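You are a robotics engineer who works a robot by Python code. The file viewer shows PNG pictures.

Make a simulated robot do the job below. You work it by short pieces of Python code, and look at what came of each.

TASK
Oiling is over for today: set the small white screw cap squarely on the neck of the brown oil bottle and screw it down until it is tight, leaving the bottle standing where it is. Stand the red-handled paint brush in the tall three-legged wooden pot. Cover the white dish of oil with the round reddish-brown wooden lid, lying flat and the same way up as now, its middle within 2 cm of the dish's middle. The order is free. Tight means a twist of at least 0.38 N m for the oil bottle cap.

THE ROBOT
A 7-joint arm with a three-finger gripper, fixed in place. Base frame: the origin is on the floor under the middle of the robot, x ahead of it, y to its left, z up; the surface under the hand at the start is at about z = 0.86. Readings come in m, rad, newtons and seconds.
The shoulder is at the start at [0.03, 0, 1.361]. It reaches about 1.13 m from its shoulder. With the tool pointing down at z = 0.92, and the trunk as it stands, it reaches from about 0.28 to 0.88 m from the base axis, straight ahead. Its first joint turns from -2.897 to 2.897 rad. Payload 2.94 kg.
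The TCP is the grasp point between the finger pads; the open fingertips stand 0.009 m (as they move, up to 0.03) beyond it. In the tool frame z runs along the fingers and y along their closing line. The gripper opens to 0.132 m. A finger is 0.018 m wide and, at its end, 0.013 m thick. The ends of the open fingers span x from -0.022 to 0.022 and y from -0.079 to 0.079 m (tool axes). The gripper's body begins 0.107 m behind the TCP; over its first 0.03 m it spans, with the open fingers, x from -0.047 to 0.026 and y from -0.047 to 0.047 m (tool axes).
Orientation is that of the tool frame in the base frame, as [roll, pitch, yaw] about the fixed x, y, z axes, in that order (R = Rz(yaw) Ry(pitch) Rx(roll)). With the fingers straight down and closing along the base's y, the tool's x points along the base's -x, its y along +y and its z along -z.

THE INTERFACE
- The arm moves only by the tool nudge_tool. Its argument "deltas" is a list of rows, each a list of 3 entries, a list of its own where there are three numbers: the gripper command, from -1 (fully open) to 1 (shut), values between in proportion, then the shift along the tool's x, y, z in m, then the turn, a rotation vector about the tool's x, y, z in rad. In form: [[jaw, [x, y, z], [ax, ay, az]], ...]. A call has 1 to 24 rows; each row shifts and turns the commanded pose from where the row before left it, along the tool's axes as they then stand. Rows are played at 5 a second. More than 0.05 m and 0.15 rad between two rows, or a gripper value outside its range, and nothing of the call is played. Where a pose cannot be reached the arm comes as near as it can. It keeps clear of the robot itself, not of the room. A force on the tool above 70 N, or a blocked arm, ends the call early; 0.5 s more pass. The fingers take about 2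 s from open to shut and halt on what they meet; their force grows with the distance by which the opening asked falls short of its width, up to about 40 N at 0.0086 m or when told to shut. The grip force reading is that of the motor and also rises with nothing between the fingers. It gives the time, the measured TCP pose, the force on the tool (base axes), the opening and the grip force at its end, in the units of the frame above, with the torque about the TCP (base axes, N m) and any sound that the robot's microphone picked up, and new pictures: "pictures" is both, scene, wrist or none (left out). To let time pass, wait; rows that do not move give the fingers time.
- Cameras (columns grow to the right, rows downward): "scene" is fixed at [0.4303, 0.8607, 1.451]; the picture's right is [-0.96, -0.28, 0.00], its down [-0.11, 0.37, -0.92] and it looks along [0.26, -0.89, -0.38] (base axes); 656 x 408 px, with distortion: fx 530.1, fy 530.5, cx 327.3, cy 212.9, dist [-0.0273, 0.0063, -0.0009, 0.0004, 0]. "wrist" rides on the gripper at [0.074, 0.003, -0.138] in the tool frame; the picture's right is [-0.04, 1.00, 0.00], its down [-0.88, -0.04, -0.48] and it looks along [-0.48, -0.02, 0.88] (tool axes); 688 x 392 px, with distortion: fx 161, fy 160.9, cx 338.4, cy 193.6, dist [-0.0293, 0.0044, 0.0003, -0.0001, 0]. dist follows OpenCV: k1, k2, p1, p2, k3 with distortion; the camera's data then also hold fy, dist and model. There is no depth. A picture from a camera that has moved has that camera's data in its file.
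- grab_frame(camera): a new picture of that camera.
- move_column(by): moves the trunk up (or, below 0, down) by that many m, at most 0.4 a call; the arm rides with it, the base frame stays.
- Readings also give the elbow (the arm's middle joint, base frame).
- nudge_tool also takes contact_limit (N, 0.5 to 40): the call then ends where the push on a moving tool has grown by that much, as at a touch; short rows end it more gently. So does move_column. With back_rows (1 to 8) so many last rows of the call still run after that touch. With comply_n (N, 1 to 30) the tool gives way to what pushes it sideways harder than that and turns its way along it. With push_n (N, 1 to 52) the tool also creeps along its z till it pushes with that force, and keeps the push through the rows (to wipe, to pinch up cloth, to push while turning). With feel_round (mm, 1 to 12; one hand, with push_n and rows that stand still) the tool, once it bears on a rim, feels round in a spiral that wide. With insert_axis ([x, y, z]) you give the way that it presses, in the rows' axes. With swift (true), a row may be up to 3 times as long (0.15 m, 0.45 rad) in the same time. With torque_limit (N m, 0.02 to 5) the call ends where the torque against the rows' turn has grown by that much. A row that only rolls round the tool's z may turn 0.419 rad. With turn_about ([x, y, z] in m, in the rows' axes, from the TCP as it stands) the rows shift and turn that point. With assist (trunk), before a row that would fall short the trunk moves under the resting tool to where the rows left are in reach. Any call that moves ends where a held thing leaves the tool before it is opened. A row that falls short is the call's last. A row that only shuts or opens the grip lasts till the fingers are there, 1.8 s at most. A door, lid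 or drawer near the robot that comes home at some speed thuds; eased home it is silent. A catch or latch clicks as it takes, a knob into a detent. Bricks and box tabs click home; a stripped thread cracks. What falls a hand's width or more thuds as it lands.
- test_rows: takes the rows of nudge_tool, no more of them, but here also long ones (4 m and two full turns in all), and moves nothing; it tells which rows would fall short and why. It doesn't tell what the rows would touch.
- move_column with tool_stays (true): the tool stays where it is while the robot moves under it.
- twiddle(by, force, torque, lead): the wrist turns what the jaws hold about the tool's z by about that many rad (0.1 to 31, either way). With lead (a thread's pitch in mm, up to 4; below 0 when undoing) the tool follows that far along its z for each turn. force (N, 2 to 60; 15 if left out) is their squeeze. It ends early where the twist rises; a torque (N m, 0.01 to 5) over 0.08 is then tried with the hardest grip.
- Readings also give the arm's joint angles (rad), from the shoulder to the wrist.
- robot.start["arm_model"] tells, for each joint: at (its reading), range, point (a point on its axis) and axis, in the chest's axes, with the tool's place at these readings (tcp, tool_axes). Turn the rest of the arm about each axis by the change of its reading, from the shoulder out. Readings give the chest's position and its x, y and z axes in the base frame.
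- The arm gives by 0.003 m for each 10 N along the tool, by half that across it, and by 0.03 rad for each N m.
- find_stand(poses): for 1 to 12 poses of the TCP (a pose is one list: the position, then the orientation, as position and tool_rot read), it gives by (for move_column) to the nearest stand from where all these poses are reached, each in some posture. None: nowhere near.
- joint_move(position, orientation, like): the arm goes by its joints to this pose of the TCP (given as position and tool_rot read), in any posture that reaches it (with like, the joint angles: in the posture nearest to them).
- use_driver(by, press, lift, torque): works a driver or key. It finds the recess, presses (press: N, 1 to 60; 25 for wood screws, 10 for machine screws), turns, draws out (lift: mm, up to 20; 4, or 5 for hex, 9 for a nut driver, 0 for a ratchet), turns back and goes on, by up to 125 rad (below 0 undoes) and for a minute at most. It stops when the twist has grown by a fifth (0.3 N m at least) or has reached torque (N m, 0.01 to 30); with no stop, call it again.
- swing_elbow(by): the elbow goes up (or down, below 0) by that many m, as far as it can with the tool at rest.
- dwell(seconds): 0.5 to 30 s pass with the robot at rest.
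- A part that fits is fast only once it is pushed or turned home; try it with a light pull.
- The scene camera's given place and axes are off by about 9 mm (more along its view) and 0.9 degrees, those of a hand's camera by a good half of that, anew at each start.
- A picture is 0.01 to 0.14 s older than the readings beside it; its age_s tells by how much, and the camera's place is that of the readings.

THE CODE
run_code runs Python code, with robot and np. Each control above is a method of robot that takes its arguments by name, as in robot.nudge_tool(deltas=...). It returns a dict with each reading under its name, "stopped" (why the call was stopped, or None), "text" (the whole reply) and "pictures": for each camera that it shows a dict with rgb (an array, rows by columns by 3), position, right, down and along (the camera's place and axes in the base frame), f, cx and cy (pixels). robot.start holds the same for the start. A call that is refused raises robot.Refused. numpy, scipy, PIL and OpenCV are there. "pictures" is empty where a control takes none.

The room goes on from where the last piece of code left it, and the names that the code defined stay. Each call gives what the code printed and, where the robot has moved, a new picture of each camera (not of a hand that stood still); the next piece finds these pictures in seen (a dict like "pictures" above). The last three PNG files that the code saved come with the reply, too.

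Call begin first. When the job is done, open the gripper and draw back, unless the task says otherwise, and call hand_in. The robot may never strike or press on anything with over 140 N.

Request:
begin()

```text
The code runs in /workdir/runs/start0.
t: 0.0
position: [0.5288, -0.2588, 1.3136]
tool_rot: [-3.141, -0.001, -3.141]
wrist_force: [-0.2, -0.2, 0.8]
wrist_torque: [-0.02, 0.03, 0.03]
width: 0.1319
grasp_force: 0.2
joint angles: [0.485, 0.054, 0.552, 1.461, 0.002, 1.072, -0.485]
elbow: [0.1833, -0.0825, 1.7435]
trunk travel left (down, up): [-0.425, 0.115]
chest position: [0.0052, -0.0016, 1.361]
chest axes: [[1.0, -0.0002, -0.0039], [0.0002, 1.0, 0.0008], [0.0039, -0.0008, 1.0]]
at 0 s; pictures: scene, wrist
```

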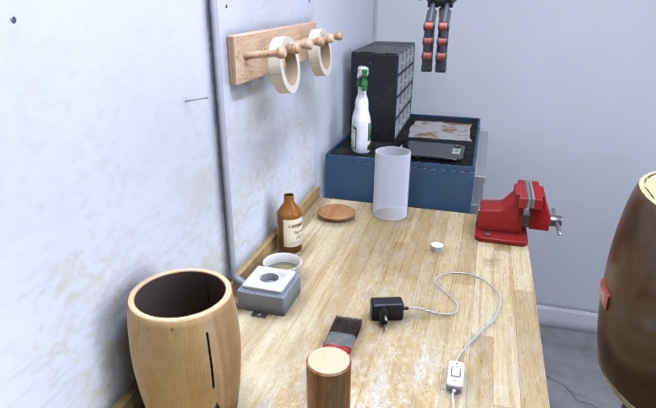

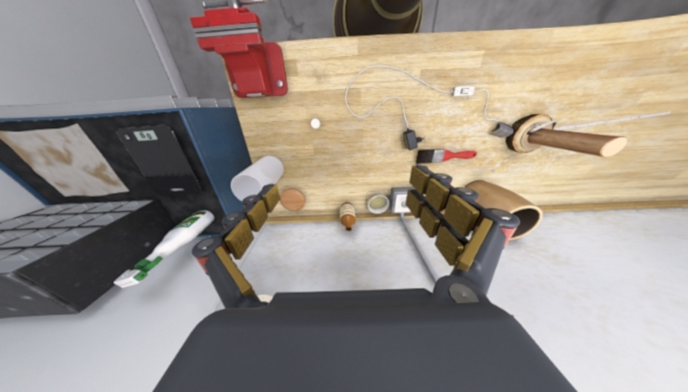

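```python
import numpy as np, cv2
from PIL import Image
s=robot.start
for k,v in s.items():
    if k!='pictures': print(k,':',v)
for c,p in s['pictures'].items():
    print(c,{k:v for k,v in p.items() if k!='rgb'})
    im=Image.fromarray(p['rgb']); im.resize((im.width*2,im.height*2),Image.LANCZOS).save(f'{c}0.png')
```

```text
stopped : None
text : t: 0.0
position: [0.5288, -0.2588, 1.3136]
tool_rot: [-3.141, -0.001, -3.141]
wrist_force: [-0.2, -0.2, 0.8]
wrist_torque: [-0.02, 0.03, 0.03]
width: 0.1319
grasp_force: 0.2
joint angles: [0.485, 0.054, 0.552, 1.461, 0.002, 1.072, -0.485]
elbow: [0.1833, -0.0825, 1.7435]
trunk travel left (down, up): [-0.425, 0.115]
chest position: [0.0052, -0.0016, 1.361]
chest axes: [[1.0, -0.0002, -0.0039], [0.0002, 1.0, 0.0008], [0.0039, -0.0008, 1.0]]
t : 0.0
position : [0.5288, -0.2588, 1.3136]
tool_rot : [-3.141, -0.001, -3.141]
wrist_force : [-0.2, -0.2, 0.8]
wrist_torque : [-0.02, 0.03, 0.03]
width : 0.1319
grasp_force : 0.2
joint angles : [0.485, 0.054, 0.552, 1.461, 0.002, 1.072, -0.485]
elbow : [0.1833, -0.0825, 1.7435]
trunk travel left (down, up) : [-0.425, 0.115]
chest position : [0.0052, -0.0016, 1.361]
chest axes : [[1.0, -0.0002, -0.0039], [0.0002, 1.0, 0.0008], [0.0039, -0.0008, 1.0]]
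arm_model : {'at': [0.48503, 0.0548, 0.55187, 1.46032, 0.0014, 1.07198, -0.48555], 'range': [[-2.86234, 2.86234], [-1.46608, 2.05949], [-0.45379, 1.65806], [0.03491, 2.56563], [-2.86234, 2.86234], [-2.00713, 2.00713], [-3.00197, 3.00197]], 'point': [[0.0254, 0.0009, -0.1768], [0.0247, 0.0011, 0.0012], [0.0347, -0.0044, 0.2245], [0.177, -0.0797, 0.3851], [0.2974, -0.1431, 0.3593], [0.5163, -0.2583, 0.2266], [0.5168, -0.2584, 0.1566]], 'axis': [[0.0039, -0.0008, -1.0], [0.4663, 0.8846, 0.0011], [0.4663, 0.8846, 0.0011], [0.4663, 0.8846, 0.0011], [0.7798, -0.4104, -0.4728], [0.4669, 0.8843, 0.0023], [0.0067, -0.0009, -1.0]], 'slides': [False, False, False, False, False, False, False], 'tcp': [0.5181, -0.2585, -0.0414], 'tool_axes': [[-1.0, 0.0001, -0.0067], [0.0001, 1.0, -0.0009], [0.0067, -0.0009, -1.0]]}
scene {'position': array([0.4303, 0.8607, 1.451 ]), 'right': array([-0.9601, -0.2798,  0.    ]), 'down': array([-0.1071,  0.3674, -0.9239]), 'along': array([ 0.2585, -0.887 , -0.3827]), 'f': 530.1, 'cx': 327.3, 'cy': 212.9, 'fy': 530.5, 'dist': array([-0.0273,  0.0063, -0.0009,  0.0004,  0.    ]), 'model': 'radial', 'age_s': 0.114}
wrist {'position': array([ 0.4538, -0.2572,  1.4531]), 'right': array([0.0452, 0.9989, 0.0017]), 'down': array([ 0.8801, -0.0406,  0.4731]), 'along': array([ 0.4727, -0.0199, -0.881 ]), 'f': 161.0, 'cx': 338.4, 'cy': 193.6, 'fy': 160.9, 'dist': array([-0.0293,  0.0044,  0.0003, -0.0001,  0.    ]), 'model': 'radial', 'age_s': 0.124}
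at 0 s; pictures: scene0.png, wrist0.png
```

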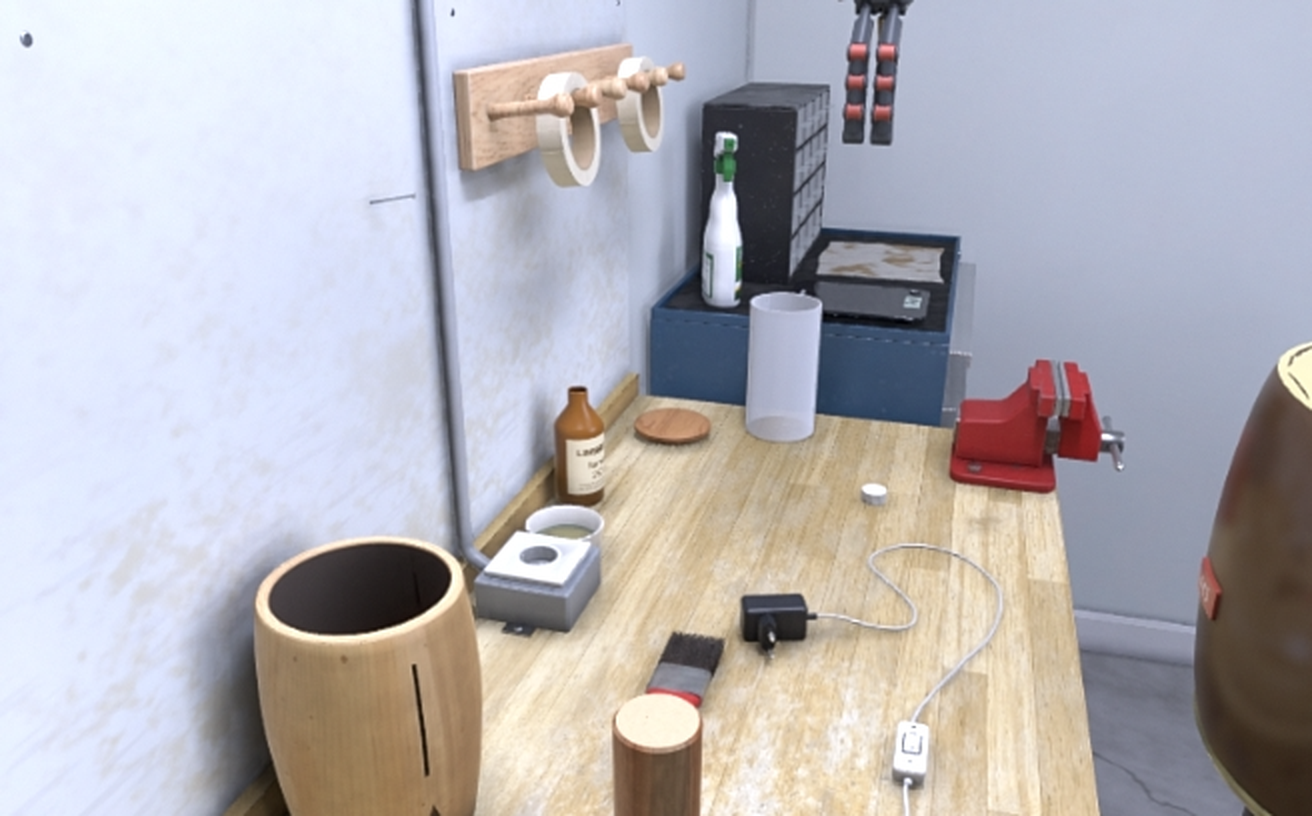

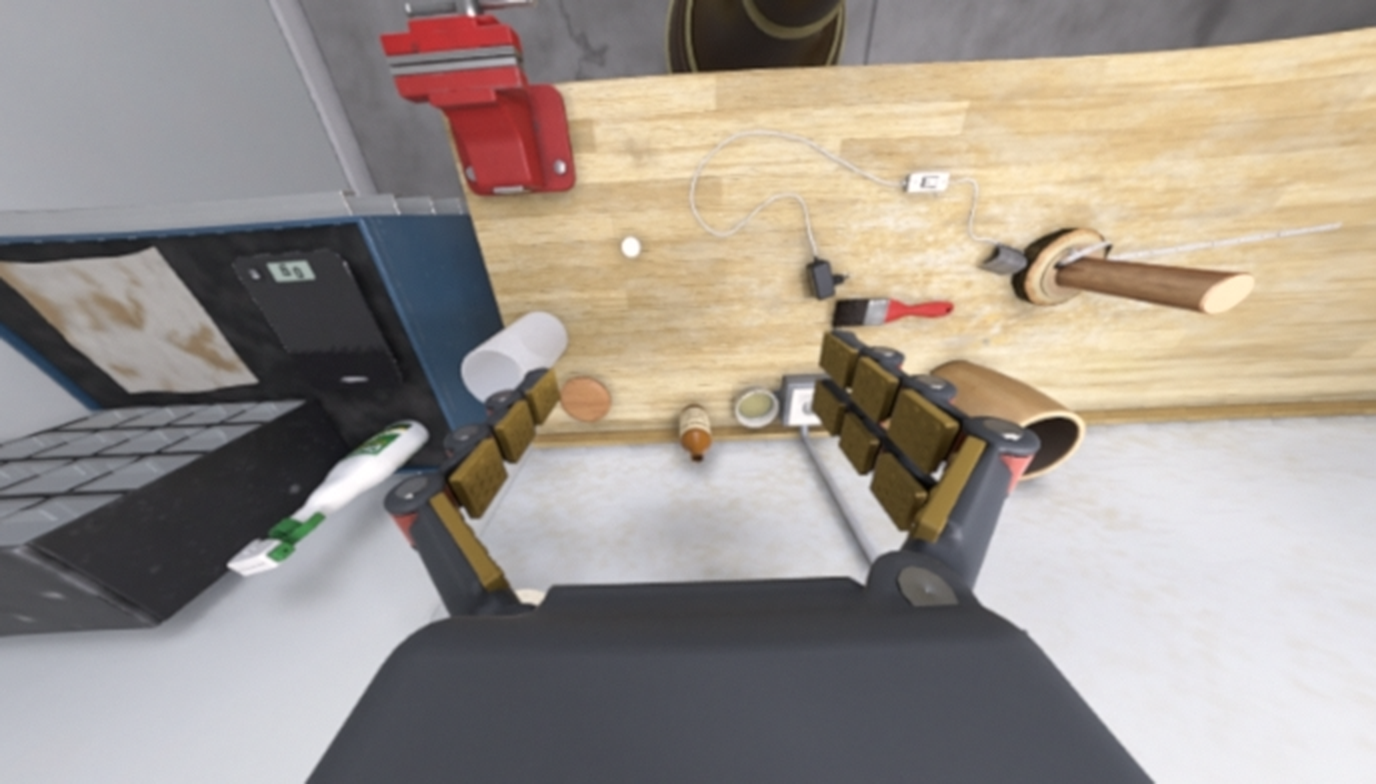

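```python
from scipy.spatial.transform import Rotation as Rot
np.set_printoptions(precision=4,suppress=True,linewidth=150)
def KD(p): return np.array([[p['f'],0,p['cx']],[0,p.get('fy',p['f']),p['cy']],[0,0,1.]]), np.array(p['dist'],float)
def Rcam(p):
    M=np.array([p['right'],p['down'],p['along']],float).T
    u,_,vt=np.linalg.svd(M); return u@vt
def ray(p,uv):
    K,D=KD(p)
    n=cv2.undistortPointsIter(np.array(uv,float).reshape(-1,1,2),K,D,None,None,(cv2.TERM_CRITERIA_COUNT|cv2.TERM_CRITERIA_EPS,100,1e-9)).reshape(-1,2)[0]
    d=Rcam(p)@np.array([n[0],n[1],1.]); return np.array(p['position'],float),d/np.linalg.norm(d)
def onz(p,uv,z):
    o,d=ray(p,uv); return o+d*(z-o[2])/d[2]
def proj(p,X):
    K,D=KD(p); X=np.atleast_2d(X); c=(X-np.array(p['position']))@Rcam(p)
    uv,_=cv2.projectPoints(c.reshape(-1,1,3).astype(float),np.zeros(3),np.zeros(3),K,D); return uv.reshape(-1,2)
def tri(obs):
    A=np.zeros((3,3));b=np.zeros(3);rs=[]
    for p,uv in obs:
        o,d=ray(p,uv);M=np.eye(3)-np.outer(d,d);A+=M;b+=M@o;rs.append((o,M))
    X=np.linalg.solve(A,b); return X,[round(float(np.linalg.norm(M@(X-o))),4) for o,M in rs]
S0=s['pictures']['scene'];W0=s['pictures']['wrist']
for n,a,b in [('cap',(874,490),(630,246)),('lid',(672,424),(585,398)),('neck',(577,389),(699,458)),('dish',(565,522),(756,408)),('switch',(911,742),(927,182)),('post',(658,720),(1227,293)),('bristle',(697,637),(835,313)),('plug',(773,605),(820,279))]:
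    print(n,tri([(S0,np.array(a)/2-.25),(W0,np.array(b)/2-.25)]), onz(S0,np.array(a)/2,0.87),onz(W0,np.array(b)/2,0.87))
print('handle end',onz(W0,(952/2,308/2),0.87))
for z in [1.0,1.05,1.1,1.15]: print(z,onz(S0,(360/2,588/2),z),onz(W0,(1040/2,445/2),z))
```

```text
cap (array([ 0.4966, -0.3353,  0.8828]), [0.0031, 0.0031]) [ 0.5006 -0.3613  0.87  ] [ 0.4952 -0.3364  0.87  ]
lid (array([ 0.7838, -0.461 ,  0.8834]), [0.008, 0.008]) [ 0.8006 -0.4994  0.87  ] [ 0.7835 -0.4638  0.87  ]
neck (array([ 0.841 , -0.2349,  1.0111]), [0.0055, 0.0055]) [ 0.9812 -0.5962  0.87  ] [ 0.9566 -0.2271  0.87  ]
dish (array([ 0.8117, -0.1119,  0.9013]), [0.0068, 0.0068]) [ 0.8412 -0.1729  0.87  ] [ 0.8248 -0.1038  0.87  ]
switch (array([0.4226, 0.1289, 0.8805]), [0.0023, 0.0023]) [0.4244 0.1162 0.87  ] [0.4204 0.137  0.87  ]
post (array([0.5598, 0.4012, 1.0764]), [0.0028, 0.0028]) [0.6353 0.147  0.87  ] [0.6144 0.7611 0.87  ]
bristle (array([0.6273, 0.0251, 0.8759]), [0.005, 0.005]) [0.634  0.0152 0.87  ] [0.6247 0.0282 0.87  ]
plug (array([ 0.5625, -0.0207,  0.8957]), [0.0054, 0.0054]) [ 0.5737 -0.0622  0.87  ] [ 0.5626 -0.0094  0.87  ]
handle end [0.6235 0.2467 0.87  ]
1.0 [0.8686 0.2135 1.    ] [0.8479 0.3939 1.    ]
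1.05 [0.82   0.2853 1.05  ] [0.8044 0.3221 1.05  ]
1.1 [0.7714 0.357  1.1   ] [0.7609 0.2502 1.1   ]
1.15 [0.7228 0.4288 1.15  ] [0.7174 0.1784 1.15  ]
at 0 s; pictures: none, as the robot has not moved
```

```python
def onx(p,uv,x):
    o,d=ray(p,uv); return o+d*(x-o[0])/d[0]
for uv in [(460,70),(632,45),(468,168),(490,110)]: print(onx(S0,np.array(uv)/2,0.90))
print('wall foot',onz(W0,(620/2,436/2),0.86),onz(W0,(1200/2,410/2),0.86),onz(S0,(636/2,395/2),0.86))
cur=dict(s); JAW=-1.0
def Rof(r): return Rot.from_euler('xyz',r['tool_rot']).as_matrix()
def Pof(r): return np.array(r['position'],float)
RD=np.diag([-1.,1,-1])
def Rz(a): return Rot.from_euler('z',a).as_matrix()
def Ry(a): return Rot.from_euler('y',a).as_matrix()
def Rx(a): return Rot.from_euler('x',a).as_matrix()
def brief(r):
    print('t',r['t'],'p',r['position'],'rot',r['tool_rot'],'F',r['wrist_force'],'T',r['wrist_torque'],'w',r['width'],'g',r['grasp_force'],'stop',r['stopped'])
    extra=[l for l in r['text'].split('\n') if not l.startswith(('t:','position','tool_rot','wrist_','width','grasp_force','joint angles','elbow','trunk travel','chest'))]
    if extra: print('   ',extra)
def rows_to(P0,R0,P1,R1,jaw,step=0.04,astep=0.12):
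    rv=Rot.from_matrix(R0.T@R1).as_rotvec()
    n=max(1,int(np.ceil(np.linalg.norm(P1-P0)/step-1e-9)),int(np.ceil(np.linalg.norm(rv)/astep-1e-9)))
    rows=[]
    for i in range(n):
        Ri=R0@Rot.from_rotvec(rv*i/n).as_matrix()
        rows.append([float(jaw),(Ri.T@(P1-P0)/n).tolist(),(rv/n).tolist()])
    return rows
def nudge(rows,quiet=False,**kw):
    global cur
    r=robot.nudge_tool(deltas=rows,**kw); cur=r
    if not quiet: brief(r)
    return r
def goto(P,R=None,jaw=None,step=0.04,astep=0.12,quiet=False,**kw):
    global JAW
    if jaw is not None: JAW=jaw
    if R is None: R=Rof(cur)
    rows=rows_to(Pof(cur),Rof(cur),np.array(P,float),R,JAW,step,astep)
    for i in range(0,len(rows),24):
        r=nudge(rows[i:i+24],quiet=True,**kw)
        if r['stopped']: break
    if not quiet: brief(r)
    return r
def test(P,R):
    P0,R0=Pof(cur),Rof(cur)
    rows=rows_to(P0,R0,np.array(P,float),R,JAW,0.2,0.4)
    r=robot.test_rows(deltas=rows); print(r['text'])
def grab(c='wrist'):
    r=robot.grab_frame(camera=c); return r['pictures'][c]
def crop(p,box,k,name,marks=None):
    x0,y0,x1,y1=box
    im=cv2.resize(np.ascontiguousarray(p['rgb'][y0:y1,x0:x1]),None,fx=k,fy=k,interpolation=cv2.INTER_CUBIC)
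    if marks is not None:
        for u,v in marks: cv2.circle(im,(int(round((u-x0+.5)*k-.5)),int(round((v-y0+.5)*k-.5))),2,(0,255,0),-1)
    g=10 if (x1-x0)<=160 else 50
    for u in range((x0//g+1)*g,x1,g):
        X=int((u-x0+.5)*k); cv2.line(im,(X,0),(X,8),(255,0,255),1); cv2.putText(im,str(u),(X-12,20),0,0.4,(255,0,255),1)
    for v in range((y0//g+1)*g,y1,g):
        Y=int((v-y0+.5)*k); cv2.line(im,(0,Y),(8,Y),(255,0,255),1); cv2.putText(im,str(v),(10,Y+4),0,0.4,(255,0,255),1)
    Image.fromarray(im).save(name)
V={}
r=goto([0.55,-0.25,1.10],RD); V['a']=grab()
r=goto([0.68,-0.30,1.10],RD); V['b']=grab()
crop(V['a'],(0,0,688,392),2,'a.png');crop(V['b'],(0,0,688,392),2,'b.png')
```

```text
[ 0.9    -0.0949  1.3793]
[ 0.9    -0.6377  1.3766]
[ 0.9    -0.0986  1.2877]
[ 0.9    -0.1568  1.3367]
wall foot [ 0.8922 -0.4056  0.86  ] [0.886  0.9265 0.86  ] [ 0.8927 -0.6219  0.86  ]
t 2.5 p [0.5478, -0.2524, 1.1] rot [3.141, -0.001, -3.141] F [0.7, 0.8, -0.5] T [0.0, -0.01, -0.02] w 0.1319 g 0.1 stop None
    ["joints allow a turn about the tool's z of: [3.316, -2.443]"]
t 4.4 p [0.6817, -0.2994, 1.0985] rot [3.141, -0.001, -3.141] F [0.1, 0.3, -0.1] T [0.0, 0.0, -0.02] w 0.1319 g 0.0 stop None
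    ["joints allow a turn about the tool's z of: [3.316, -2.443]"]
at 4 s; pictures: scene, wrist, a.png, b.png
```

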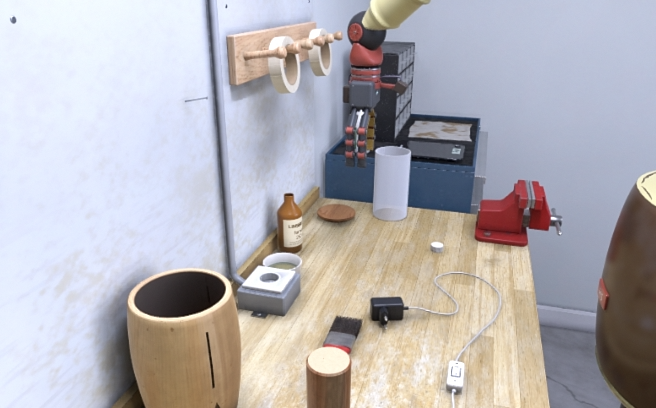

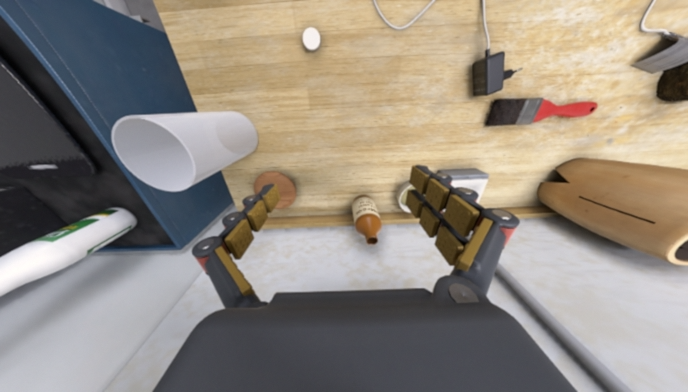

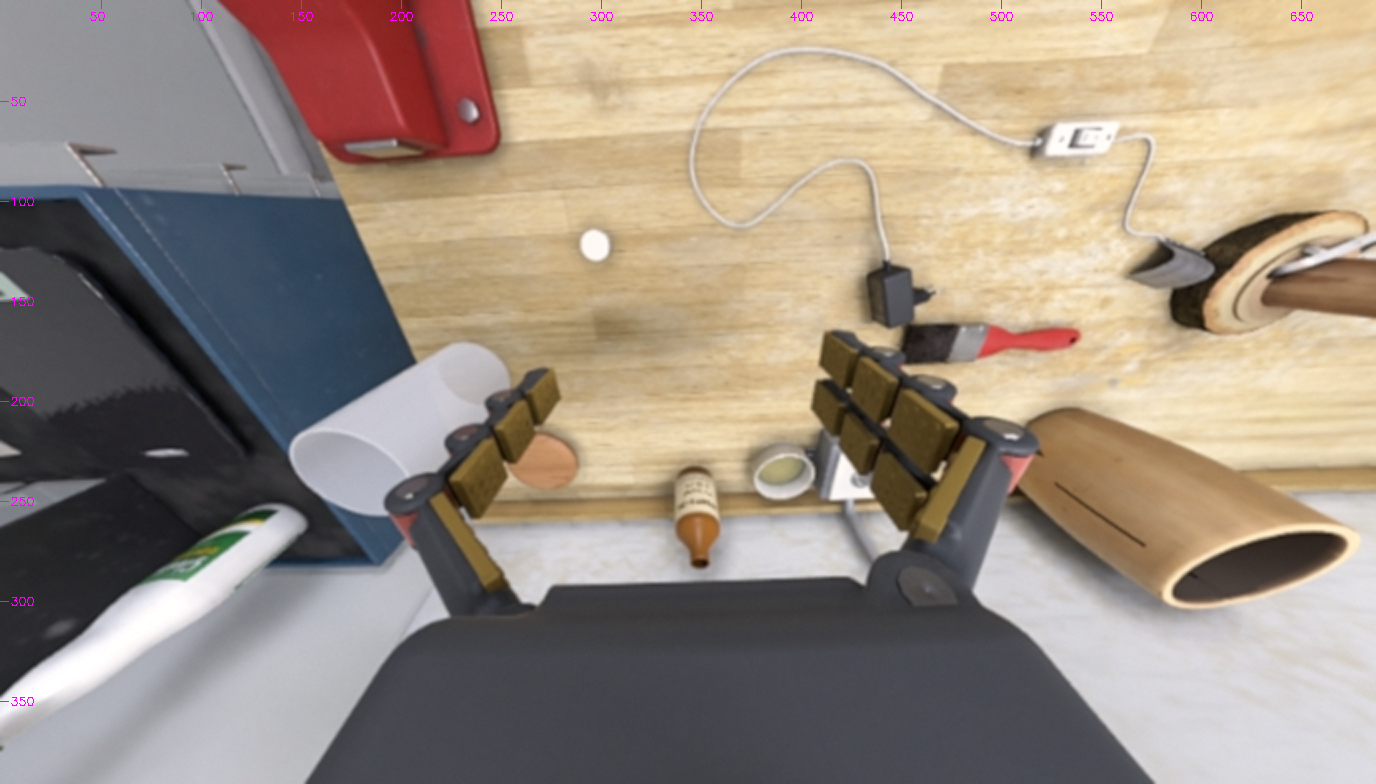

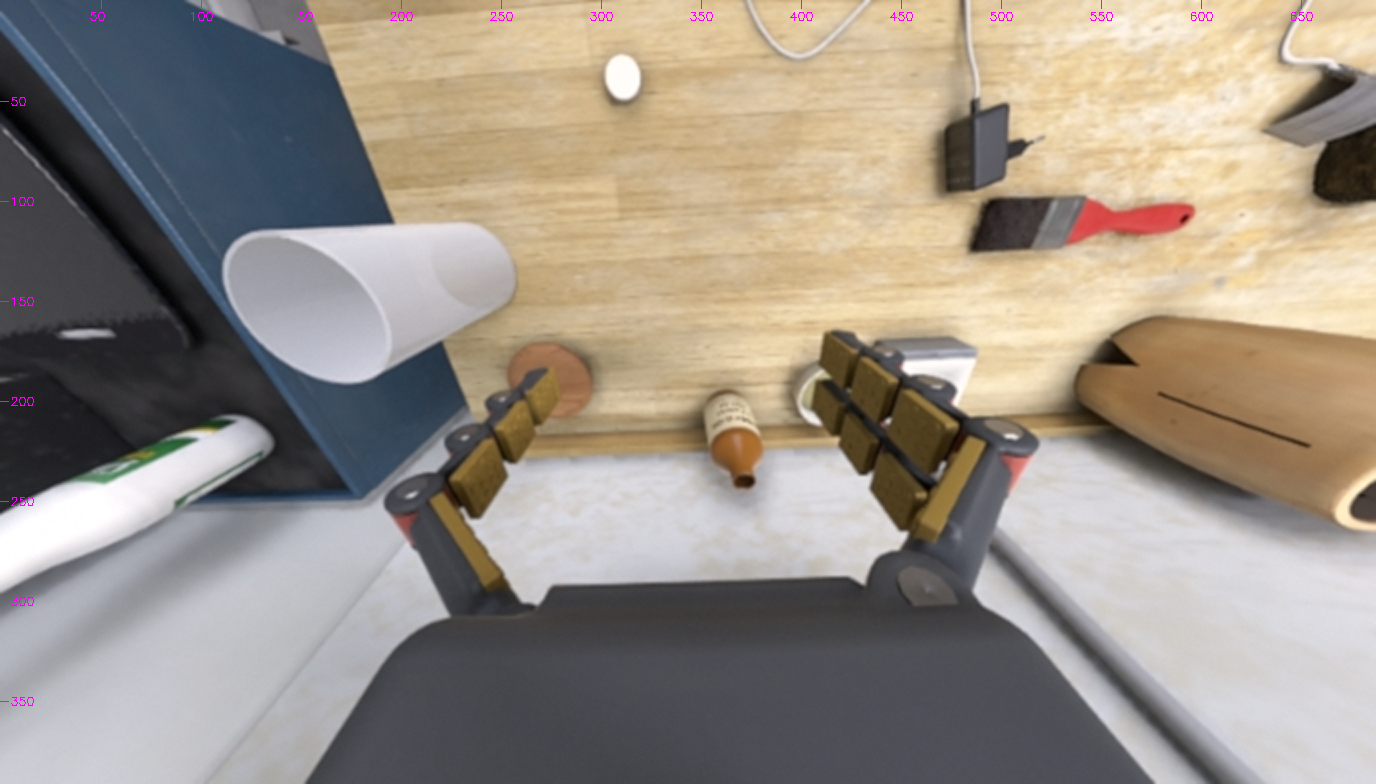

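```python
r=goto([0.62,-0.25,1.2],Ry(-0.6)@RD); V['c']=grab()
r=goto([0.66,-0.36,1.28],Ry(-1.0)@RD); V['d']=grab()
r=goto([0.66,-0.12,1.28],Ry(-1.0)@RD); V['e']=grab()
for k in 'cde': crop(V[k],(0,0,688,392),2,k+'.png')
```

```text
t 6.8 p [0.6159, -0.2487, 1.2043] rot [-3.136, 0.6, 3.141] F [0.8, -0.1, 0.7] T [0.0, -0.04, 0.02] w 0.1319 g 0.0 stop None
    ["joints allow a turn about the tool's z of: [4.712, -2.094]"]
t 9.0 p [0.6633, -0.3603, 1.2794] rot [3.135, 0.999, 3.137] F [-0.1, 0.5, -0.6] T [-0.02, -0.02, -0.02] w 0.1319 g 0.1 stop None
    ["joints allow a turn about the tool's z of: [5.236, -1.396]"]
t 11.7 p [0.658, -0.1206, 1.2807] rot [3.137, 1.001, 3.139] F [0.8, 0.3, 0.1] T [0.01, 0.01, -0.03] w 0.1319 g 0.1 stop None
    ["joints allow a turn about the tool's z of: [5.76, -1.222]"]
at 12 s; pictures: scene, wrist, c.png, d.png, e.png
```

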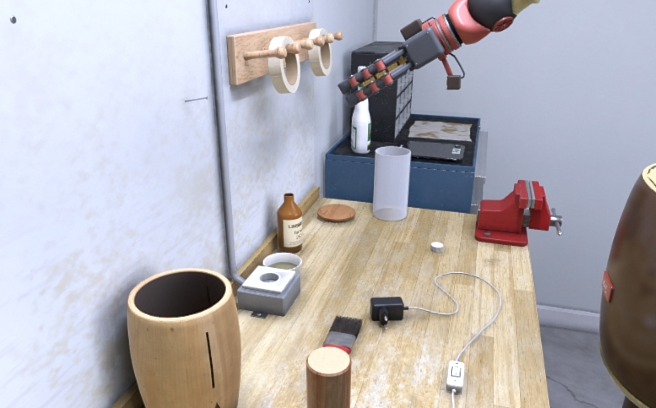

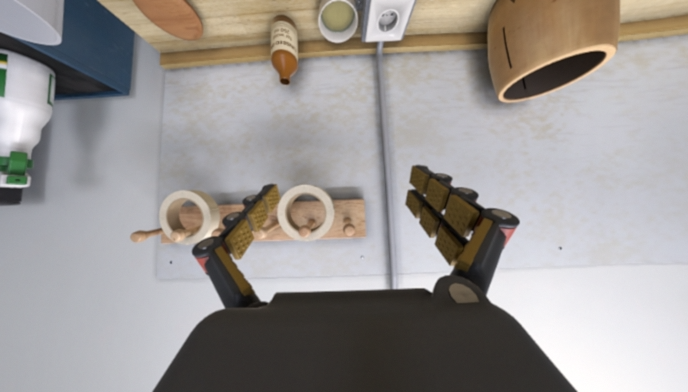

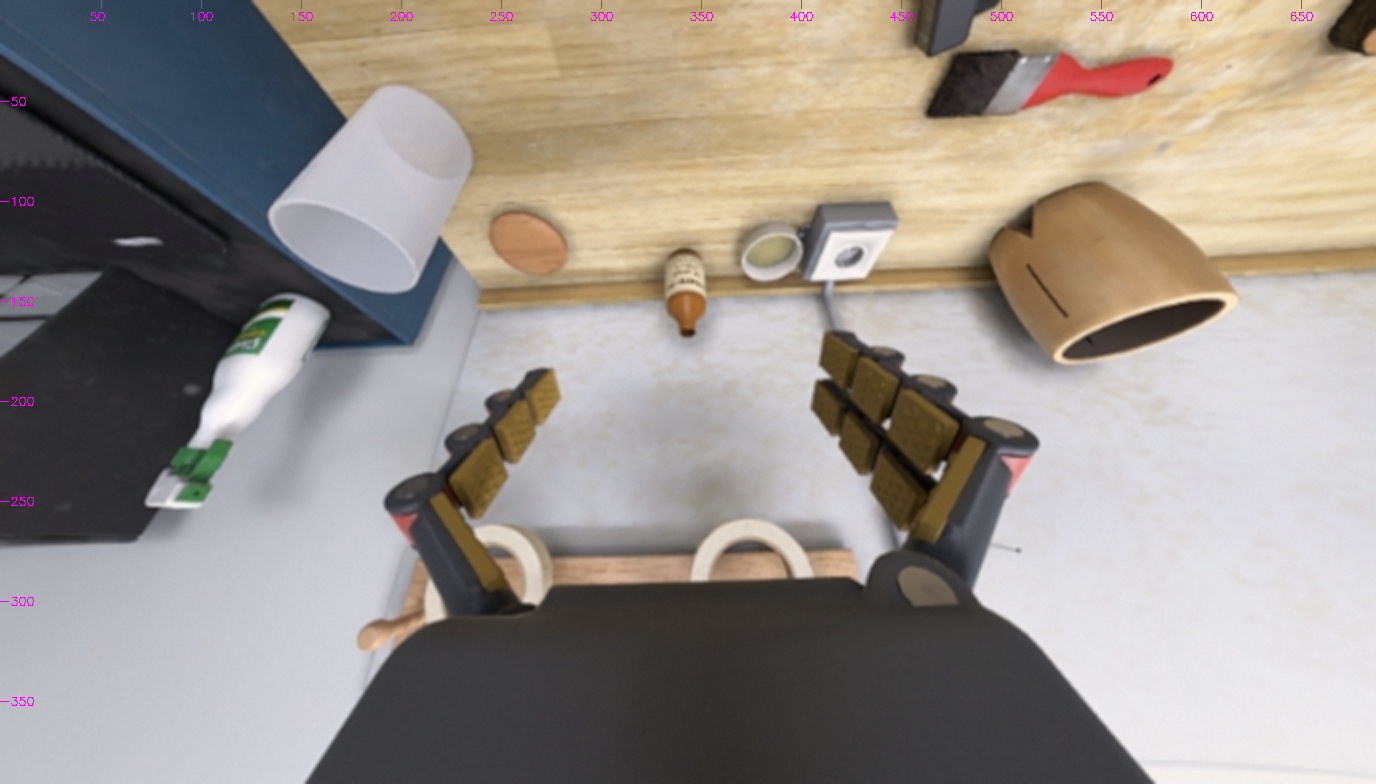

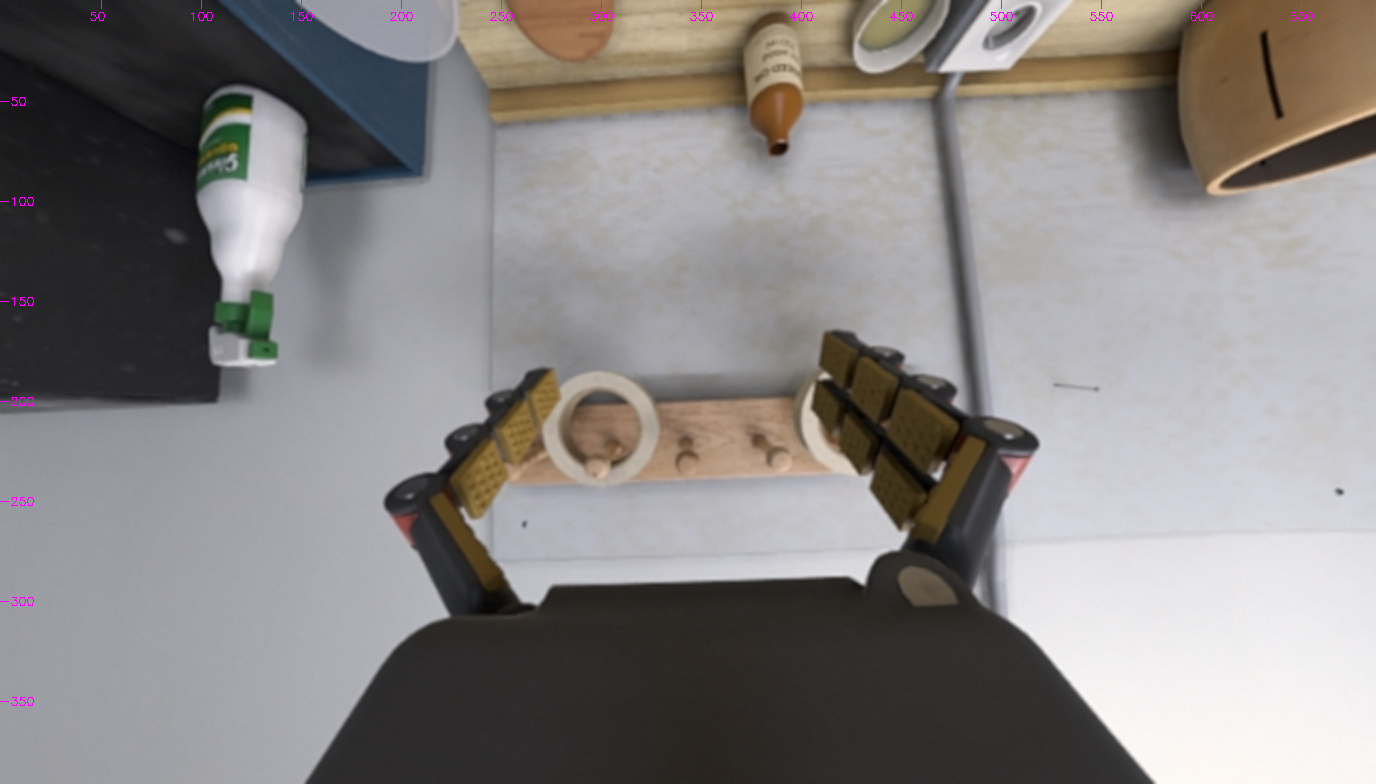

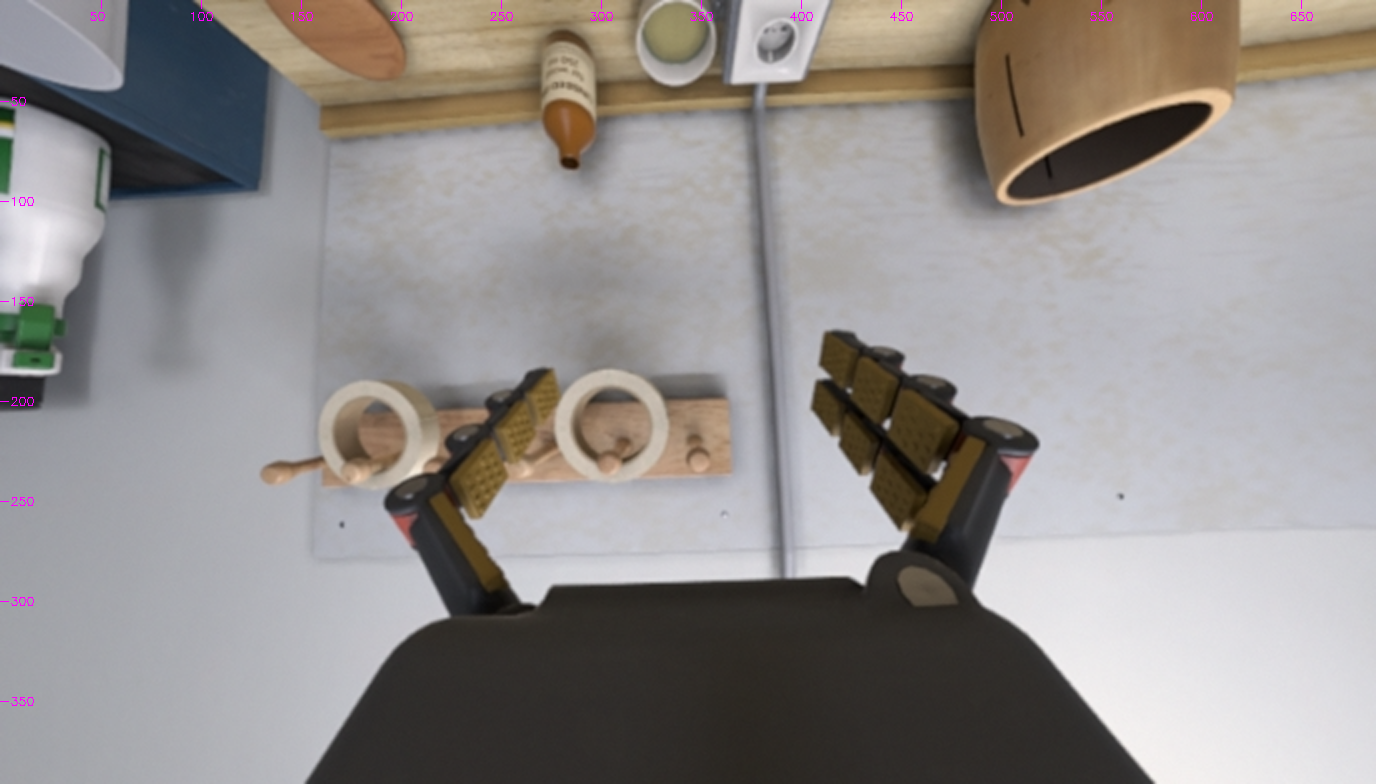

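```python
def h(u,v): return (u/2-.25,v/2-.25)
print('neck',tri([(V['a'],h(700,562)),(V['b'],h(744,480)),(V['c'],h(688,331)),(V['d'],h(778,147)),(V['e'],h(570,162))]))
print('peg tip (tape2)',tri([(V['d'],h(597,466)),(V['e'],h(354,472))]))
print('peg tip 4',tri([(V['d'],h(779,459)),(V['e'],h(517,466))]))
print('peg last',tri([(V['c'],h(372,637)),(V['e'],h(274,473))]))
print('tape2 bottom',tri([(V['d'],h(600,373)),(V['e'],h(367,381))]))
print('tape1 bottom',tri([(V['c'],h(750,520)),(V['e'],h(611,370))]))
print('board corner',tri([(V['c'],h(853,550)),(V['e'],h(728,400))]))
print('screw',tri([(V['d'],h(1340,491)),(V['e'],h(1120,496))]),tri([(V['d'],h(524,524)),(V['e'],h(342,524))]))
print('tip0',tri([(S0,h(562,103)),(V['e'],h(699,461))]))
print('tip1',tri([(S0,h(588,96)),(V['e'],h(609,462))]))
print('tape1',tri([(S0,h(577,186)),(V['e'],h(611,370))]))
print('lid',tri([(V['a'],h(543,460)),(V['b'],h(550,379)),(V['c'],h(528,242))]))
print('dish',tri([(V['a'],h(783,472)),(V['c'],h(771,251)),(V['e'],h(676,39))]))
print('cap',tri([(V['a'],h(595,245)),(V['b'],h(622,77)),(W0,h(630,246))]))
print('hole',tri([(V['a'],h(1072,338)),(V['b'],h(1185,217)),(V['c'],h(1155,79))]))
crop(seen['scene'],(320,0,560,140),5,'c.png')
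print(cur['joint angles'],cur['elbow'],cur['chest position'])
```

```text
neck (array([ 0.8452, -0.2387,  0.9978]), [0.0018, 0.0008, 0.001, 0.0018, 0.0018])
peg tip (tape2) (array([ 0.8037, -0.4395,  1.338 ]), [0.0015, 0.0015])
peg tip 4 (array([ 0.7997, -0.275 ,  1.3363]), [0.0009, 0.0009])
peg last (array([ 0.805 , -0.5259,  1.3395]), [0.0007, 0.0007])
tape2 bottom (array([ 0.8107, -0.4367,  1.2502]), [0.0002, 0.0002])
tape1 bottom (array([ 0.8113, -0.1879,  1.2499]), [0.0002, 0.0002])
board corner (array([ 0.8778, -0.0671,  1.2802]), [0.0007, 0.0007])
screw (array([0.8901, 0.3949, 1.4118]), [0.0008, 0.0008]) (array([ 0.9003, -0.5575,  1.4188]), [0.0005, 0.0005])
tip0 (array([ 0.8048, -0.1074,  1.3449]), [0.0062, 0.0062])
tip1 (array([ 0.8095, -0.1925,  1.3437]), [0.0062, 0.0062])
tape1 (array([ 0.8215, -0.1908,  1.2537]), [0.0055, 0.0055])
lid (array([ 0.7859, -0.4658,  0.8686]), [0.0037, 0.001, 0.003])
dish (array([ 0.81  , -0.1109,  0.8872]), [0.0019, 0.0032, 0.0031])
cap (array([ 0.4963, -0.3374,  0.8685]), [0.0021, 0.0008, 0.0018])
hole (array([0.6245, 0.2325, 0.8743]), [0.0018, 0.0005, 0.0016])
[0.295, -0.649, 1.587, 1.312, 1.911, 0.264, -2.082] [0.0972, -0.0195, 1.6518] [0.0041, 0.0009, 1.3757]
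at 12 s; pictures: c.png
```

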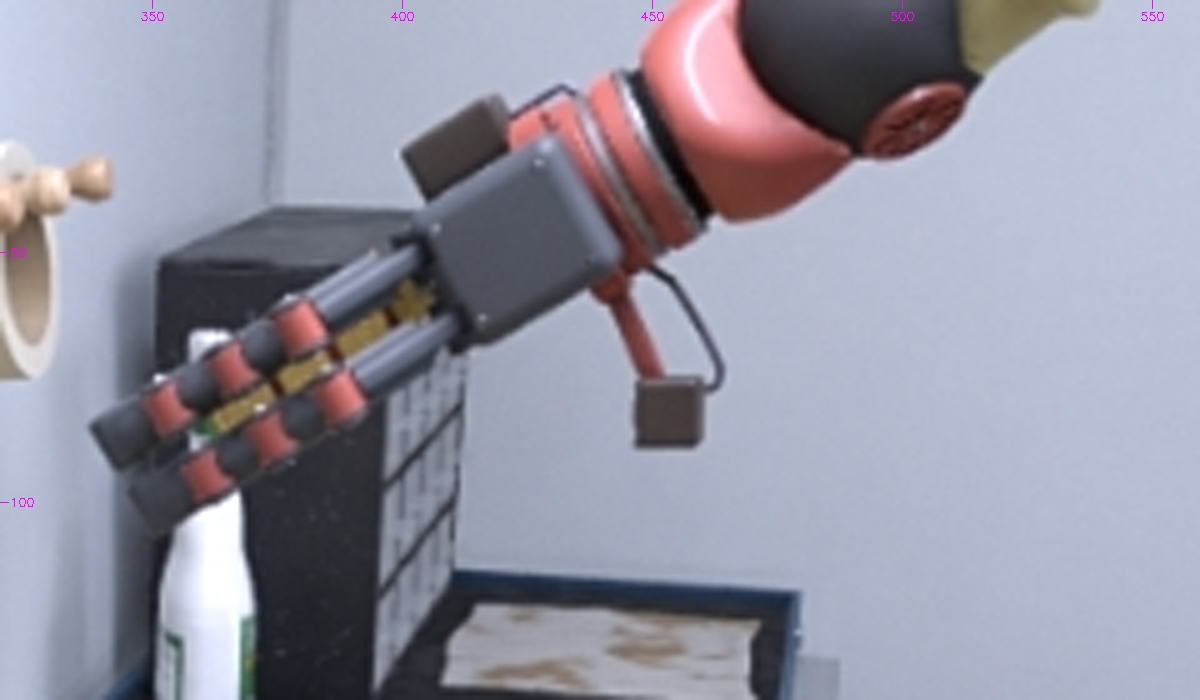

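```python
POSE={}
def snap(k):
    r=robot.grab_frame(camera='wrist'); V[k]=r['pictures']['wrist']; POSE[k]=(Pof(cur),Rof(cur)); return V[k]
def settle(n=2,**kw): return nudge([[JAW,[0,0,0],[0,0,0]]]*n,quiet=True,**kw)
r=goto([0.58,-0.18,1.15],Ry(-0.3)@RD)
r=goto([0.56,-0.22,1.02],RD); settle(); snap('f'); print(cur['joint angles'])
r=goto([0.56,-0.22,1.00],Rz(1.2)@RD); settle(); snap('g'); print(cur['joint angles'])
r=goto([0.56,-0.15,1.04],Rz(2.2)@RD); settle(); snap('h'); print(cur['joint angles'])
r=goto([0.56,-0.15,1.04],Rz(0.5)@RD); settle(); snap('i')
r=goto([0.56,-0.22,1.00],Rz(-1.2)@RD); settle(); snap('j'); print(cur['joint angles'])
r=goto([0.58,-0.15,1.04],Rz(-2.2)@RD); settle(); snap('k'); print(cur['joint angles'])
r=goto([0.60,-0.15,1.04],Rz(-0.5)@RD); settle(); snap('l')
def montage(keys,name,cols=2):
    ims=[V[k]['rgb'] for k in keys]
    while len(ims)%cols: ims.append(np.zeros_like(ims[0]))
    Image.fromarray(np.vstack([np.hstack(ims[i:i+cols]) for i in range(0,len(ims),cols)])).save(name)
montage('fghijk','m.png')
```

```text
t 13.9 p [0.5817, -0.1795, 1.1486] rot [-3.14, 0.299, -3.139] F [0.3, 0.2, 0.7] T [-0.01, -0.01, 0.03] w 0.1319 g 0.1 stop None
    ["joints allow a turn about the tool's z of: [3.665, -2.269]"]
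t 16.0 p [0.5638, -0.2216, 1.0184] rot [3.141, 0.006, 3.138] F [-0.7, 0.3, -0.4] T [0.0, -0.01, -0.02] w 0.1319 g 0.0 stop None
    ["joints allow a turn about the tool's z of: [3.316, -2.618]"]
[0.398, 0.593, 0.435, 1.625, 0.009, 0.478, -0.401]
t 19.9 p [0.5563, -0.2199, 1.001] rot [3.139, -0.003, -1.94] F [0.0, -0.2, -0.2] T [0.01, 0.03, 0.01] w 0.1319 g 0.0 stop None
    ["joints allow a turn about the tool's z of: [4.538, -1.396]"]
[0.396, 0.616, 0.459, 1.604, -0.003, 0.463, -1.593]
t 22.9 p [0.5606, -0.1502, 1.0398] rot [-3.138, 0.004, -0.941] F [0.3, 0.1, 0.0] T [-0.04, 0.0, 0.02] w 0.1319 g 0.0 stop None
    ["joints allow a turn about the tool's z of: [5.411, -0.524]"]
[0.281, 0.49, 0.468, 1.689, 0.014, 0.489, -2.492]
t 26.7 p [0.561, -0.1501, 1.0395] rot [3.14, -0.002, -2.645] F [-0.5, 0.8, 0.7] T [0.01, -0.02, 0.03] w 0.1319 g 0.2 stop None
    ["joints allow a turn about the tool's z of: [3.665, -2.094]"]
t 30.6 p [0.5599, -0.2218, 1.002] rot [3.138, 0.005, 1.941] F [-0.1, 0.1, -0.1] T [0.0, 0.04, 0.03] w 0.1319 g 0.0 stop None
    ["joints allow a turn about the tool's z of: [2.094, -3.665]"]
[0.396, 0.578, 0.499, 1.587, -0.002, 0.469, 0.806]
t 34.2 p [0.5789, -0.1482, 1.0371] rot [3.139, -0.002, 0.943] F [-0.2, 0.2, -0.1] T [-0.01, -0.02, 0.0] w 0.1319 g 0.1 stop None
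    ["joints allow a turn about the tool's z of: [1.047, -4.887]"]
[0.267, 0.504, 0.489, 1.62, 0.002, 0.518, 1.929]
t 38.4 p [0.6013, -0.1513, 1.0419] rot [3.14, 0.001, 2.639] F [-1.1, -0.8, -0.6] T [-0.02, -0.01, -0.01] w 0.1319 g 0.1 stop None
    ["joints allow a turn about the tool's z of: [2.618, -3.142]"]
at 39 s; pictures: scene, wrist, m.png
```

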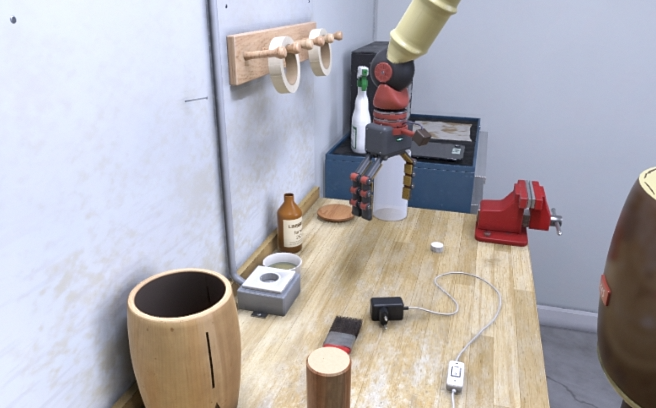

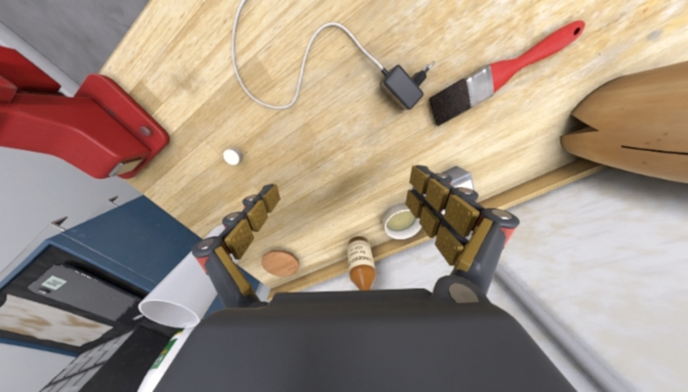

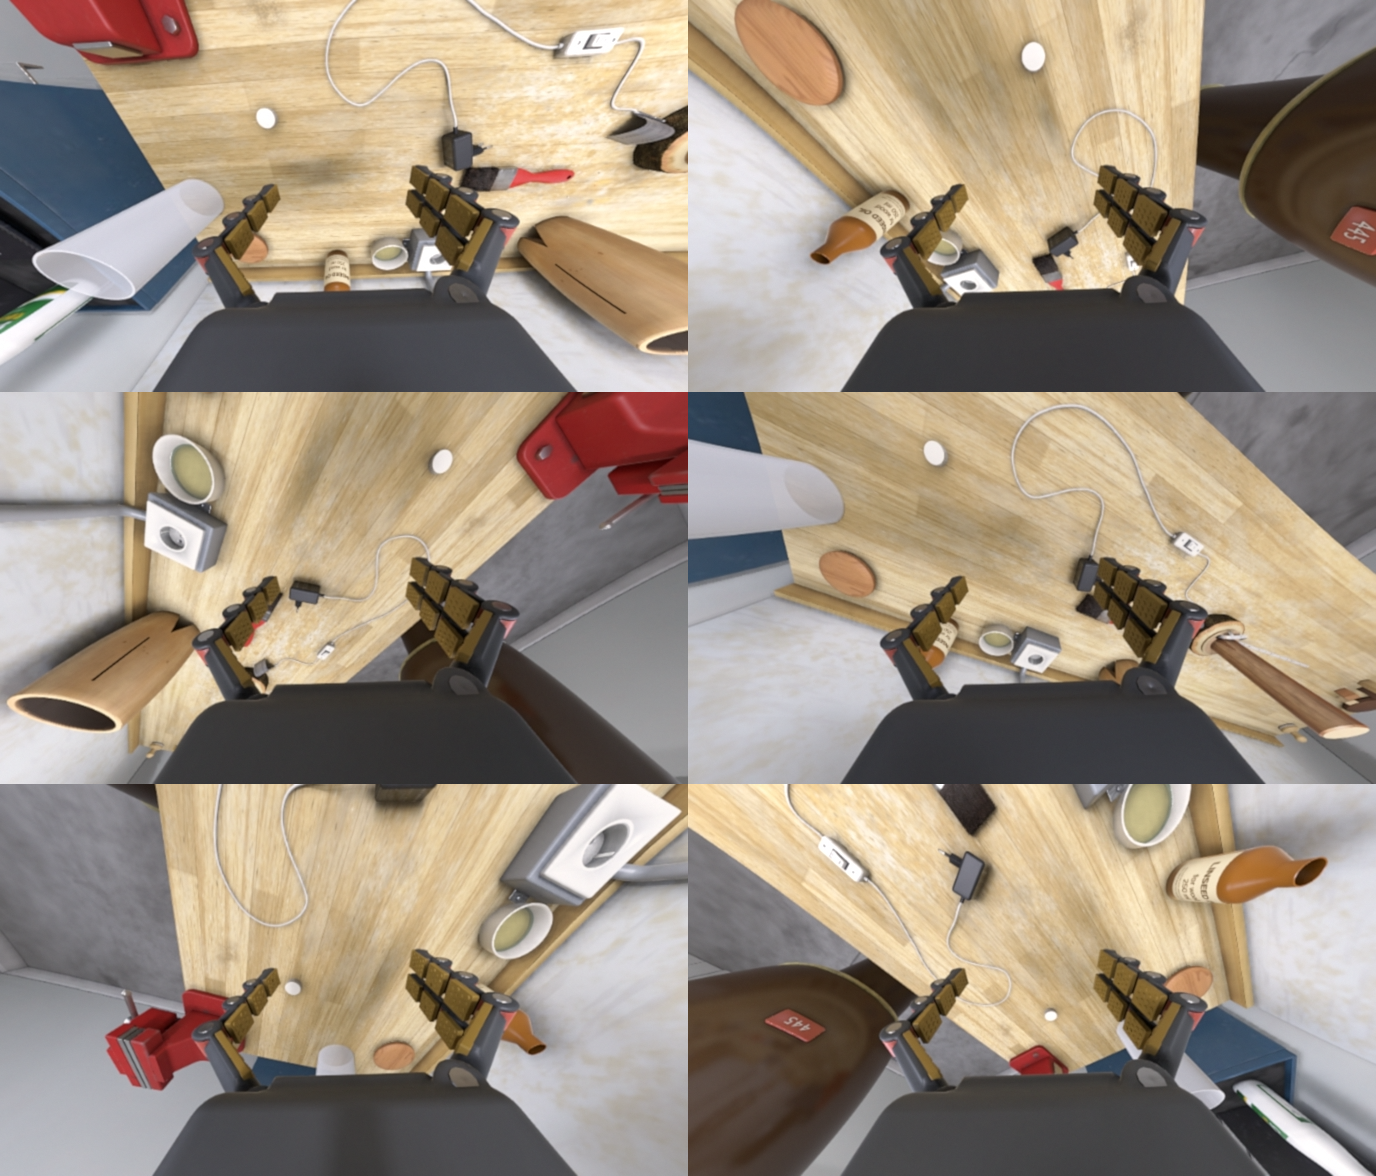

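```python
from scipy.optimize import least_squares
handmask=np.ones((392,688),np.uint8)*255
cv2.fillPoly(handmask,[np.array([[140,392],[190,312],[222,300],[186,245],[235,200],[265,178],[286,180],[284,205],[252,262],[272,286],[425,282],[440,268],[398,205],[404,160],[425,158],[480,185],[526,212],[500,300],[530,318],[590,392]])],0)
def ortho(p,z=0.86,x0=0.30,x1=0.88,y0=-0.6,y1=0.3,res=0.001):
    xs=np.arange(x0,x1,res); ys=np.arange(y0,y1,res)
    X,Y=np.meshgrid(xs,ys,indexing='ij'); Pw=np.stack([X,Y,np.full_like(X,z)],-1).reshape(-1,3)
    c=(Pw-p['position'])@Rcam(p); n=c[:,:2]/np.maximum(c[:,2:],1e-3); r2=(n**2).sum(1)
    K,D=KD(p); k=1+D[0]*r2+D[1]*r2**2
    xd=n[:,0]*k+2*D[2]*n[:,0]*n[:,1]+D[3]*(r2+2*n[:,0]**2); yd=n[:,1]*k+D[2]*(r2+2*n[:,1]**2)+2*D[3]*n[:,0]*n[:,1]
    u=(K[0,0]*xd+K[0,2]).reshape(X.shape).astype(np.float32); v=(K[1,1]*yd+K[1,2]).reshape(X.shape).astype(np.float32)
    im=cv2.remap(p['rgb'],u,v,cv2.INTER_CUBIC)
    m=cv2.remap(handmask if p['f']<300 else np.full(p['rgb'].shape[:2],255,np.uint8),u,v,cv2.INTER_NEAREST)
    m[((c[:,2]<0.02)|(r2>7)).reshape(X.shape)]=0
    return im,m
keys=list('fghijkl')
O={k:ortho(V[k]) for k in keys}
def hp(im):
    g=cv2.cvtColor(im,cv2.COLOR_RGB2GRAY).astype(np.float32); return cv2.GaussianBlur(g,(0,0),1.5)-cv2.GaussianBlur(g,(0,0),7)
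def woodmask(im,m):
    hsv=cv2.cvtColor(cv2.GaussianBlur(im,(0,0),1.5),cv2.COLOR_RGB2HSV)
    w=(hsv[...,0]>14)&(hsv[...,0]<30)&(hsv[...,2]>130)&(hsv[...,1]>35)&(m>0)
    return w
H={k:hp(O[k][0]) for k in keys}; WM={k:woodmask(*O[k]) for k in keys}
matches=[]
hw=24;sr=16
for ia,a in enumerate(keys):
  for b in keys[ia+1:]:
    for i in range(hw+sr,580-hw-sr,24):
      for j in range(hw+sr,900-hw-sr,24):
        if WM[a][i-hw:i+hw+1,j-hw:j+hw+1].mean()<0.995 or WM[b][i-hw-5:i+hw+6,j-hw-5:j+hw+6].mean()<0.995: continue
        c=cv2.matchTemplate(H[b][i-hw-sr:i+hw+sr+1,j-hw-sr:j+hw+sr+1],H[a][i-hw:i+hw+1,j-hw:j+hw+1],cv2.TM_CCOEFF_NORMED)
        ii,jj=np.unravel_index(c.argmax(),c.shape)
        if c.max()<0.7 or min(ii,jj)<1 or max(ii,jj)>2*sr-1: continue
        cy_=c[ii,jj-1]-2*c[ii,jj]+c[ii,jj+1]; cx_=c[ii-1,jj]-2*c[ii,jj]+c[ii+1,jj]
        if -cy_<0.008: continue
        di=ii-sr+0.5*(c[ii-1,jj]-c[ii+1,jj])/cx_; dj=jj-sr+0.5*(c[ii,jj-1]-c[ii,jj+1])/cy_
        Pa=np.array([0.3+i*.001,-0.6+j*.001,0.86]);Pb=Pa+np.array([di,dj,0])*.001
        matches.append((a,b,(Pa-V[a]['position'])@Rcam(V[a]),(Pb-V[b]['position'])@Rcam(V[b])))
from collections import Counter
print(len(matches),Counter((m[0],m[1]) for m in matches))
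RC={k:Rcam(V[k]) for k in keys}
def resid(x):
    dR=Rot.from_rotvec(x[:3]).as_matrix(); out=[]
    for a,b,da,db in matches:
        q=[]
        for k,d in((a,da),(b,db)):
            o=V[k]['position']+RC[k]@x[3:6]; dd=RC[k]@dR@d; q.append(o+dd*(x[6]-o[2])/dd[2])
        out+=list((q[0]-q[1])[:2]*1000)
    return np.array(out)
x0=np.array([0,0,0,0,0,0,0.86])
print('before',np.median(abs(resid(x0))))
fit=least_squares(lambda x:np.r_[resid(x),x[3:6]/0.004*3],x0,loss='soft_l1',f_scale=0.7)
print(fit.x,np.median(abs(resid(fit.x))))
```

```text
2259 Counter({('h', 'k'): 139, ('k', 'l'): 126, ('f', 'l'): 123, ('g', 'i'): 120, ('h', 'l'): 120, ('i', 'j'): 119, ('i', 'l'): 119, ('i', 'k'): 115, ('j', 'k'): 112, ('h', 'i'): 111, ('g', 'j'): 110, ('g', 'l'): 110, ('j', 'l'): 108, ('g', 'h'): 102, ('f', 'k'): 100, ('g', 'k'): 96, ('f', 'h'): 94, ('h', 'j'): 91, ('f', 'i'): 90, ('f', 'g'): 78, ('f', 'j'): 76})
before 3.4798469245428123
[-0.005  -0.0016  0.0048 -0.0038  0.029  -0.0541  0.9191] 0.5959264901002972
at 39 s; pictures: none, as the robot has not moved
```

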